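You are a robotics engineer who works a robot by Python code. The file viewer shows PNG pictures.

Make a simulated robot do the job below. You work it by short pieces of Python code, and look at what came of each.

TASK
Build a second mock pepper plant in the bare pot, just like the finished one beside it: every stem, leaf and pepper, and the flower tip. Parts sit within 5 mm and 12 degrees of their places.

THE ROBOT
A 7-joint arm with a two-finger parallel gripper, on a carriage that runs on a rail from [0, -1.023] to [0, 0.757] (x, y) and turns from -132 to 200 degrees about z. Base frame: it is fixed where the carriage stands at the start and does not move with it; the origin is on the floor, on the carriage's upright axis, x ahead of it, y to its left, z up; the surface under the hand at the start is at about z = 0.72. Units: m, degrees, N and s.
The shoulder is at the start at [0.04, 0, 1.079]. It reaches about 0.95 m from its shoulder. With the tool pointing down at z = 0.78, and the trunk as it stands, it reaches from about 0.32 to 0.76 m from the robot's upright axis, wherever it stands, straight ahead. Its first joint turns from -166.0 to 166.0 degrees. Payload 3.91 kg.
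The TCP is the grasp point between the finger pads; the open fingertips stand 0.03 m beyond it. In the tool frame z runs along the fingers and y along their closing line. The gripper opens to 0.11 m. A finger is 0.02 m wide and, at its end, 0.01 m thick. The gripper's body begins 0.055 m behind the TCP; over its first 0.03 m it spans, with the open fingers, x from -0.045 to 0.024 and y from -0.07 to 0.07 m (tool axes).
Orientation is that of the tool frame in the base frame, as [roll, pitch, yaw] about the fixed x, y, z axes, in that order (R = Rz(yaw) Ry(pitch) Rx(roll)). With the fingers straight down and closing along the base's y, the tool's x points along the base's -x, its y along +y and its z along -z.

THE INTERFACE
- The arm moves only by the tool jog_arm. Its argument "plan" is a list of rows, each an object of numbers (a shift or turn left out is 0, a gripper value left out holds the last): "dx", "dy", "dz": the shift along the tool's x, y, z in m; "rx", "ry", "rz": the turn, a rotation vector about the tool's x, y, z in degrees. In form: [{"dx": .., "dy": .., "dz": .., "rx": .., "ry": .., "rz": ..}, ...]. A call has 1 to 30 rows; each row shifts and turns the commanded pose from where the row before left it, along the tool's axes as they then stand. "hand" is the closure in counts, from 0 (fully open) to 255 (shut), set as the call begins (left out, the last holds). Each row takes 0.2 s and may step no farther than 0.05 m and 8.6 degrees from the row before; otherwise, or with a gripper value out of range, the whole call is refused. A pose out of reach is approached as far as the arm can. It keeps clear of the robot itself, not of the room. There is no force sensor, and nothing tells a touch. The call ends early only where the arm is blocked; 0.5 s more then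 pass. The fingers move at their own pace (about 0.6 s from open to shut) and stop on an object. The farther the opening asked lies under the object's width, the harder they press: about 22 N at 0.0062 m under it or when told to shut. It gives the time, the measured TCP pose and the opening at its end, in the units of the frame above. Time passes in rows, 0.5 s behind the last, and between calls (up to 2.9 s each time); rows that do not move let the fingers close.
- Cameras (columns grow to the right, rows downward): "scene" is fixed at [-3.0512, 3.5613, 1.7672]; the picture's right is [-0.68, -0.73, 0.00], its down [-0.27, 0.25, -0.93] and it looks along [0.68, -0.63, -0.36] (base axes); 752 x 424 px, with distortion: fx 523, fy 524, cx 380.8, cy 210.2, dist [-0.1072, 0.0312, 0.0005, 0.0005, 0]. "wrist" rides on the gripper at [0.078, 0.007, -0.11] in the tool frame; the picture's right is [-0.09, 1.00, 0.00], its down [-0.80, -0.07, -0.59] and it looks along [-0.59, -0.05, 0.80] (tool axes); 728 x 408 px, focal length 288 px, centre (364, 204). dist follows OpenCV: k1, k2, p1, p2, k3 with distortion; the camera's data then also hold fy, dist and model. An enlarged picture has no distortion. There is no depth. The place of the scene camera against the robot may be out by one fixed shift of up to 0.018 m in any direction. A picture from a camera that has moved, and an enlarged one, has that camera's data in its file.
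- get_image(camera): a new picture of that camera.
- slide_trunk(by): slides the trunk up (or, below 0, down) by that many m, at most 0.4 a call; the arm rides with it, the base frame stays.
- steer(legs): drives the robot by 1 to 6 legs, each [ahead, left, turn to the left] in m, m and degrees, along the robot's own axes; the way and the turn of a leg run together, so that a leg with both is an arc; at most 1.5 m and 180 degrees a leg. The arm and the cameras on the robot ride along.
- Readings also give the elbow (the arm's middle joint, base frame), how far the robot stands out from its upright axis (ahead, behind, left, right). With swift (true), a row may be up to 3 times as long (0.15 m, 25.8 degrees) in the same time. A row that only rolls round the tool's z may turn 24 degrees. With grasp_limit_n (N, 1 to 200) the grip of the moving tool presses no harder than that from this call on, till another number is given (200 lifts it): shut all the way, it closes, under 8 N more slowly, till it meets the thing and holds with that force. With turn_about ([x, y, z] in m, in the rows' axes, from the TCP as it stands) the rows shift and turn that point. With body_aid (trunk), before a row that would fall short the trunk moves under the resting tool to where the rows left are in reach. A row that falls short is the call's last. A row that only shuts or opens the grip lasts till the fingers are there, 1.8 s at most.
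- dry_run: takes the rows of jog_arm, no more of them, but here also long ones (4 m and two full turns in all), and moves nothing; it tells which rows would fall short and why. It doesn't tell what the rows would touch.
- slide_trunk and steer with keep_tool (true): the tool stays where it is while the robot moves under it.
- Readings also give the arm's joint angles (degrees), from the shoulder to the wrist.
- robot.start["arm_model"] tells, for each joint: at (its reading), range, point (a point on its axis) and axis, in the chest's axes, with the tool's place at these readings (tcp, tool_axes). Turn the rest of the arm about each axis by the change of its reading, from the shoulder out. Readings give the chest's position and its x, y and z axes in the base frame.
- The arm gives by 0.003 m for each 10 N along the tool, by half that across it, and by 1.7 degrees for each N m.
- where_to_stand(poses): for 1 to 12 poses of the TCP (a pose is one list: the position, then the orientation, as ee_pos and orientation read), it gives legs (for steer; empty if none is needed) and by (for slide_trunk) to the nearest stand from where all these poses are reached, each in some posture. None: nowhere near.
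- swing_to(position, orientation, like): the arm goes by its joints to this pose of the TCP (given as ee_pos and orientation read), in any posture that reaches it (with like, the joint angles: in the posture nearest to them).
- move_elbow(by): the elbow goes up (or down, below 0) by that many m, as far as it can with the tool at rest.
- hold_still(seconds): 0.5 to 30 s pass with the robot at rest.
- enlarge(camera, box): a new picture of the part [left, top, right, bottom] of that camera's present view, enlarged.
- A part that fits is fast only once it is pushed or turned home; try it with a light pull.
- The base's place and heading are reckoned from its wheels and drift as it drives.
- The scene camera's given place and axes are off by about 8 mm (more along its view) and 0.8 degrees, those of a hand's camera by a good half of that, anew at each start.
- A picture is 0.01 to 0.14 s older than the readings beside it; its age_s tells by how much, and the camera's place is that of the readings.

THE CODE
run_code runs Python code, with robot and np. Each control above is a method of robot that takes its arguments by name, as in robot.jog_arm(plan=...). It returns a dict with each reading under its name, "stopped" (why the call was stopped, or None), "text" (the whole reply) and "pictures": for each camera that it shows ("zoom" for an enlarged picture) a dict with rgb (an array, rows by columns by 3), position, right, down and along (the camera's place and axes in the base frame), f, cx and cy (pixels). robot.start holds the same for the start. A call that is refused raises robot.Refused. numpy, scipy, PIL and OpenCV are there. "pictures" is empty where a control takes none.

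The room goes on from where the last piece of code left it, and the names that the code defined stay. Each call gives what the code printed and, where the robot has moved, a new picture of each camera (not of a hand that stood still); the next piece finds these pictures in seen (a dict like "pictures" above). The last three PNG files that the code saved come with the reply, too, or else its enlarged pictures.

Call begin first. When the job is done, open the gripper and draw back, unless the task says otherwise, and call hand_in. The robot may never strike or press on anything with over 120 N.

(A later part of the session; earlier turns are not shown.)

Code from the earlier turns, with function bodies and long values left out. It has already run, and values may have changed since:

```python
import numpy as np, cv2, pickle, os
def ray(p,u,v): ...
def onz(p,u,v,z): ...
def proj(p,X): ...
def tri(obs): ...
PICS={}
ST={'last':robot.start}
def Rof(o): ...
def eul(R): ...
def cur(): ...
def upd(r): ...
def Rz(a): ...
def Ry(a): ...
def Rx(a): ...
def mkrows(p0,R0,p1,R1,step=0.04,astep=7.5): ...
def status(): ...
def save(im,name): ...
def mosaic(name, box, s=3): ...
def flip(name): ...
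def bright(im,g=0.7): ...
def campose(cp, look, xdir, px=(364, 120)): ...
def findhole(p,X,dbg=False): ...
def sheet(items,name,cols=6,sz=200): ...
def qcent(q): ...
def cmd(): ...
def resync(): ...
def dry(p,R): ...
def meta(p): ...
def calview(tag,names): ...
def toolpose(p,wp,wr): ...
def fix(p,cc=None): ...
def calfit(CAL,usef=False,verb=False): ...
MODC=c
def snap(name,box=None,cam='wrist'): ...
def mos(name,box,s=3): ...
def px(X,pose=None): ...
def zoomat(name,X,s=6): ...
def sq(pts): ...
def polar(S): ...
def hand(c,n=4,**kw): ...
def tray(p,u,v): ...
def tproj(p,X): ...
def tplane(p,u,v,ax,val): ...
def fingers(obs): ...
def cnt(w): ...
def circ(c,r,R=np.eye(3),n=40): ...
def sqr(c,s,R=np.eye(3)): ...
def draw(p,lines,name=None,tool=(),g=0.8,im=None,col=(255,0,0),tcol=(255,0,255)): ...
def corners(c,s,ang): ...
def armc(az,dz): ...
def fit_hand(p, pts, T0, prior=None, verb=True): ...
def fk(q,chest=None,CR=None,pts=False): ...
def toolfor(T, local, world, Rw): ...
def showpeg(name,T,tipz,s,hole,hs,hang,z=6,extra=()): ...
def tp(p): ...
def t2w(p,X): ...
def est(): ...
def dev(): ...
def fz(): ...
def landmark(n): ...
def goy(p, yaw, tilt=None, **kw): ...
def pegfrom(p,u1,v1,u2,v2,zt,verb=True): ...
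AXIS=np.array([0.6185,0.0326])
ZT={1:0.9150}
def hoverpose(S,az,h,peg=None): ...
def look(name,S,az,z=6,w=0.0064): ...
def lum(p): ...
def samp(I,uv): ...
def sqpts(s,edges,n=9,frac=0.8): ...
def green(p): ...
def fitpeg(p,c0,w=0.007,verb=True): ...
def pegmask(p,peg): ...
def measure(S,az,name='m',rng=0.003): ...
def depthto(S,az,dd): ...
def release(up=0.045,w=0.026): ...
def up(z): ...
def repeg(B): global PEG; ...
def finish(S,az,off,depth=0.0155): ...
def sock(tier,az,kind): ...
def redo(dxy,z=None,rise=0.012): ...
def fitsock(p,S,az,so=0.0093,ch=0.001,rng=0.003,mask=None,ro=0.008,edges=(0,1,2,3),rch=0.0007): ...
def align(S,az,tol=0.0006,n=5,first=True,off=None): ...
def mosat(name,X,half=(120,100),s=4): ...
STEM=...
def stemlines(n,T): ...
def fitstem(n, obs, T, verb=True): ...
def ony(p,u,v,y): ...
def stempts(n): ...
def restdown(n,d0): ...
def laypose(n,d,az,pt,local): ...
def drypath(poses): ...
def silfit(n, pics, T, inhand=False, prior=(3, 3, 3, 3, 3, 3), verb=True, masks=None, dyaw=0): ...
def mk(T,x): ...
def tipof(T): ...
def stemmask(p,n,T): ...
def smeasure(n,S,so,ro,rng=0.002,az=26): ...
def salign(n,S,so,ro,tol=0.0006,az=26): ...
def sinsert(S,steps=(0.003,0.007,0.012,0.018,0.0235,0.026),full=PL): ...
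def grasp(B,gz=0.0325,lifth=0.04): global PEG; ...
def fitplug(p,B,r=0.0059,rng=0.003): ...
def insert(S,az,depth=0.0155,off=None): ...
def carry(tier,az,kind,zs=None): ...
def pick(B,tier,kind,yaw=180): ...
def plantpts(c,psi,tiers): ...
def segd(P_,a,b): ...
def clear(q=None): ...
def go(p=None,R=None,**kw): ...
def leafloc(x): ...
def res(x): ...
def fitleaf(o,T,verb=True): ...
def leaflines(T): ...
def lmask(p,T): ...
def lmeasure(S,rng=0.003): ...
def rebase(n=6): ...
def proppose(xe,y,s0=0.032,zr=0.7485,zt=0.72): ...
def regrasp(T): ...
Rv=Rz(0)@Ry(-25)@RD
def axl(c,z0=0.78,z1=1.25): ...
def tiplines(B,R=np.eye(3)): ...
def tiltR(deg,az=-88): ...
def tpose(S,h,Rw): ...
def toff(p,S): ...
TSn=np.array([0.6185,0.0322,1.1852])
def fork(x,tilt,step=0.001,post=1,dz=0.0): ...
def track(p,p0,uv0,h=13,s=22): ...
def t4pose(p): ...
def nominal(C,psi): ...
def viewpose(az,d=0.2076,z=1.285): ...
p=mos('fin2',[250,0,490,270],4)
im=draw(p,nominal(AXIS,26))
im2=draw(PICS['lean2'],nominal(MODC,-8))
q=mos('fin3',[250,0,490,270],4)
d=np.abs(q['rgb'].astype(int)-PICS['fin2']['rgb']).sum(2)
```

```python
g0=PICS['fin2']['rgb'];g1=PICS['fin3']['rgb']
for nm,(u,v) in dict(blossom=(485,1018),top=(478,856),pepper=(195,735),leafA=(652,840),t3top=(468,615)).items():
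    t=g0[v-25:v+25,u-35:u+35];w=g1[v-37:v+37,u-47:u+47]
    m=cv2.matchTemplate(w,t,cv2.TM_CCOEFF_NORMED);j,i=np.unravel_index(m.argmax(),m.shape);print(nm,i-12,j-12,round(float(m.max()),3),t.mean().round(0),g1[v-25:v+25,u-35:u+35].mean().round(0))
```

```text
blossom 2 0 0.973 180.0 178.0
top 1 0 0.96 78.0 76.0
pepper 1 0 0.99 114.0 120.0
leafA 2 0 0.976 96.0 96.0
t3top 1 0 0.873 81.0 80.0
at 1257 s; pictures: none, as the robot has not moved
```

```python
def shift(g0,g1,u,v,a=25,b=35):
    t=g0[v-a:v+a,u-b:u+b];w=g1[v-a-12:v+a+12,u-b-12:u+b+12]
    m=cv2.matchTemplate(w,t,cv2.TM_CCOEFF_NORMED);j,i=np.unravel_index(m.argmax(),m.shape);return int(i-12),int(j-12),round(float(m.max()),2)
print('pot rim',shift(g0,g1,540,170),'rack hole',shift(g0,g1,912,436),'T1 leaf plug',shift(g0,g1,458,150))
upd(robot.hold_still(seconds=3))
u,v=px(TSn+[0,0,0.02]);box=[int(u-60),int(v-40),int(u+61),int(v+28)]
a=snap('k0',box);upd(robot.hold_still(seconds=30));upd(robot.hold_still(seconds=30));b=snap('k1',box)
uv=proj(a,TSn+[0,0,0.03]).astype(int);print('tip shift over 60 s (px, ~0.2 mm each)',shift(a['rgb'],b['rgb'],uv[0],uv[1],50,80))
save(np.hstack([a['rgb'][::-1,::-1],b['rgb'][::-1,::-1]]),'a')
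```

```text
pot rim (1, 0, 0.98) rack hole (2, -1, 0.99) T1 leaf plug (1, 0, 0.98)
tip shift over 60 s (px, ~0.2 mm each) (0, 0, 1.0)
at 1320 s; pictures: scene, wrist, a.png
```

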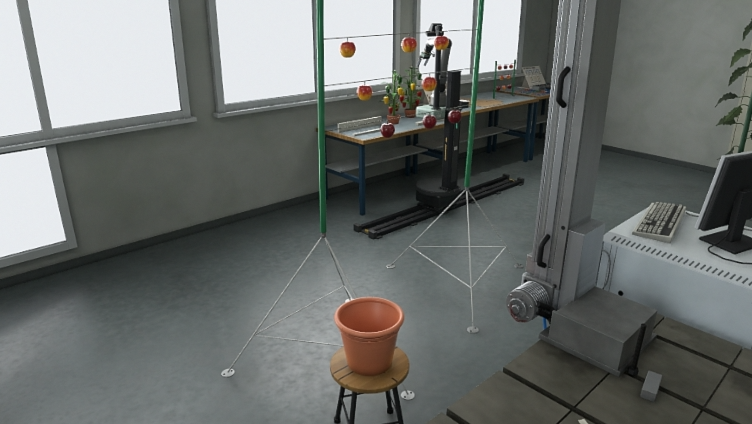

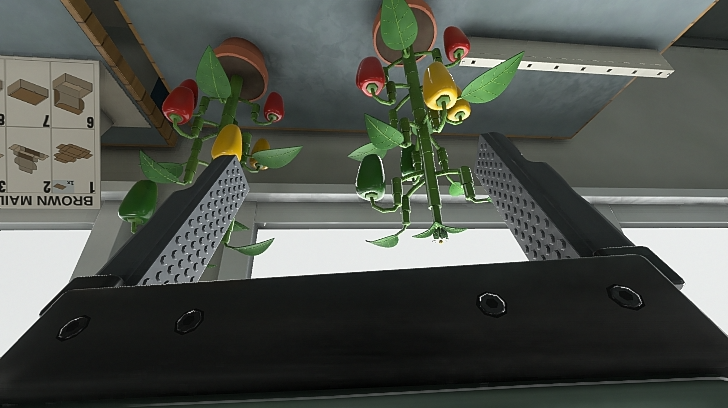

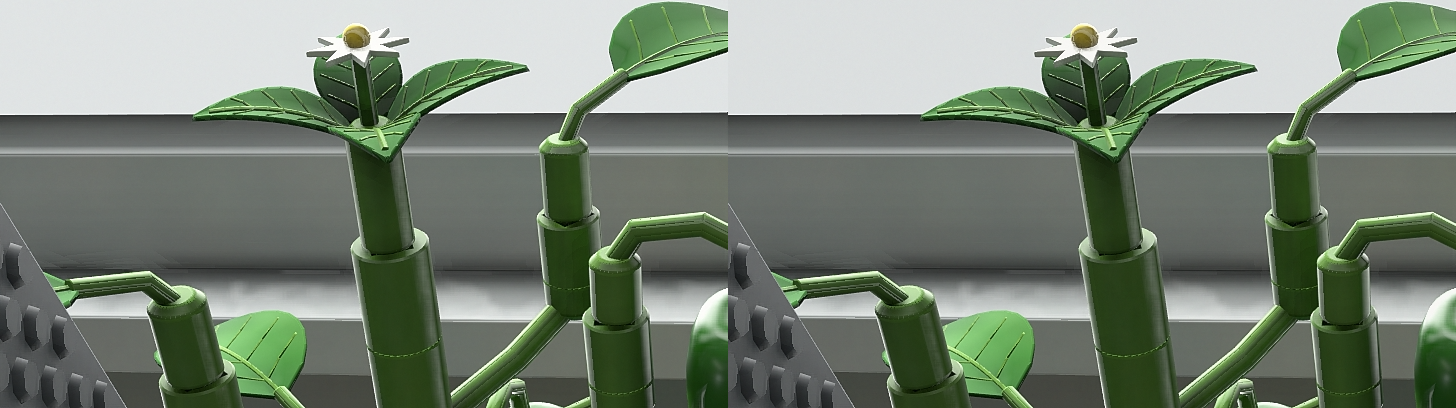

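Request:
hand_in()

```text
Handed in.
```

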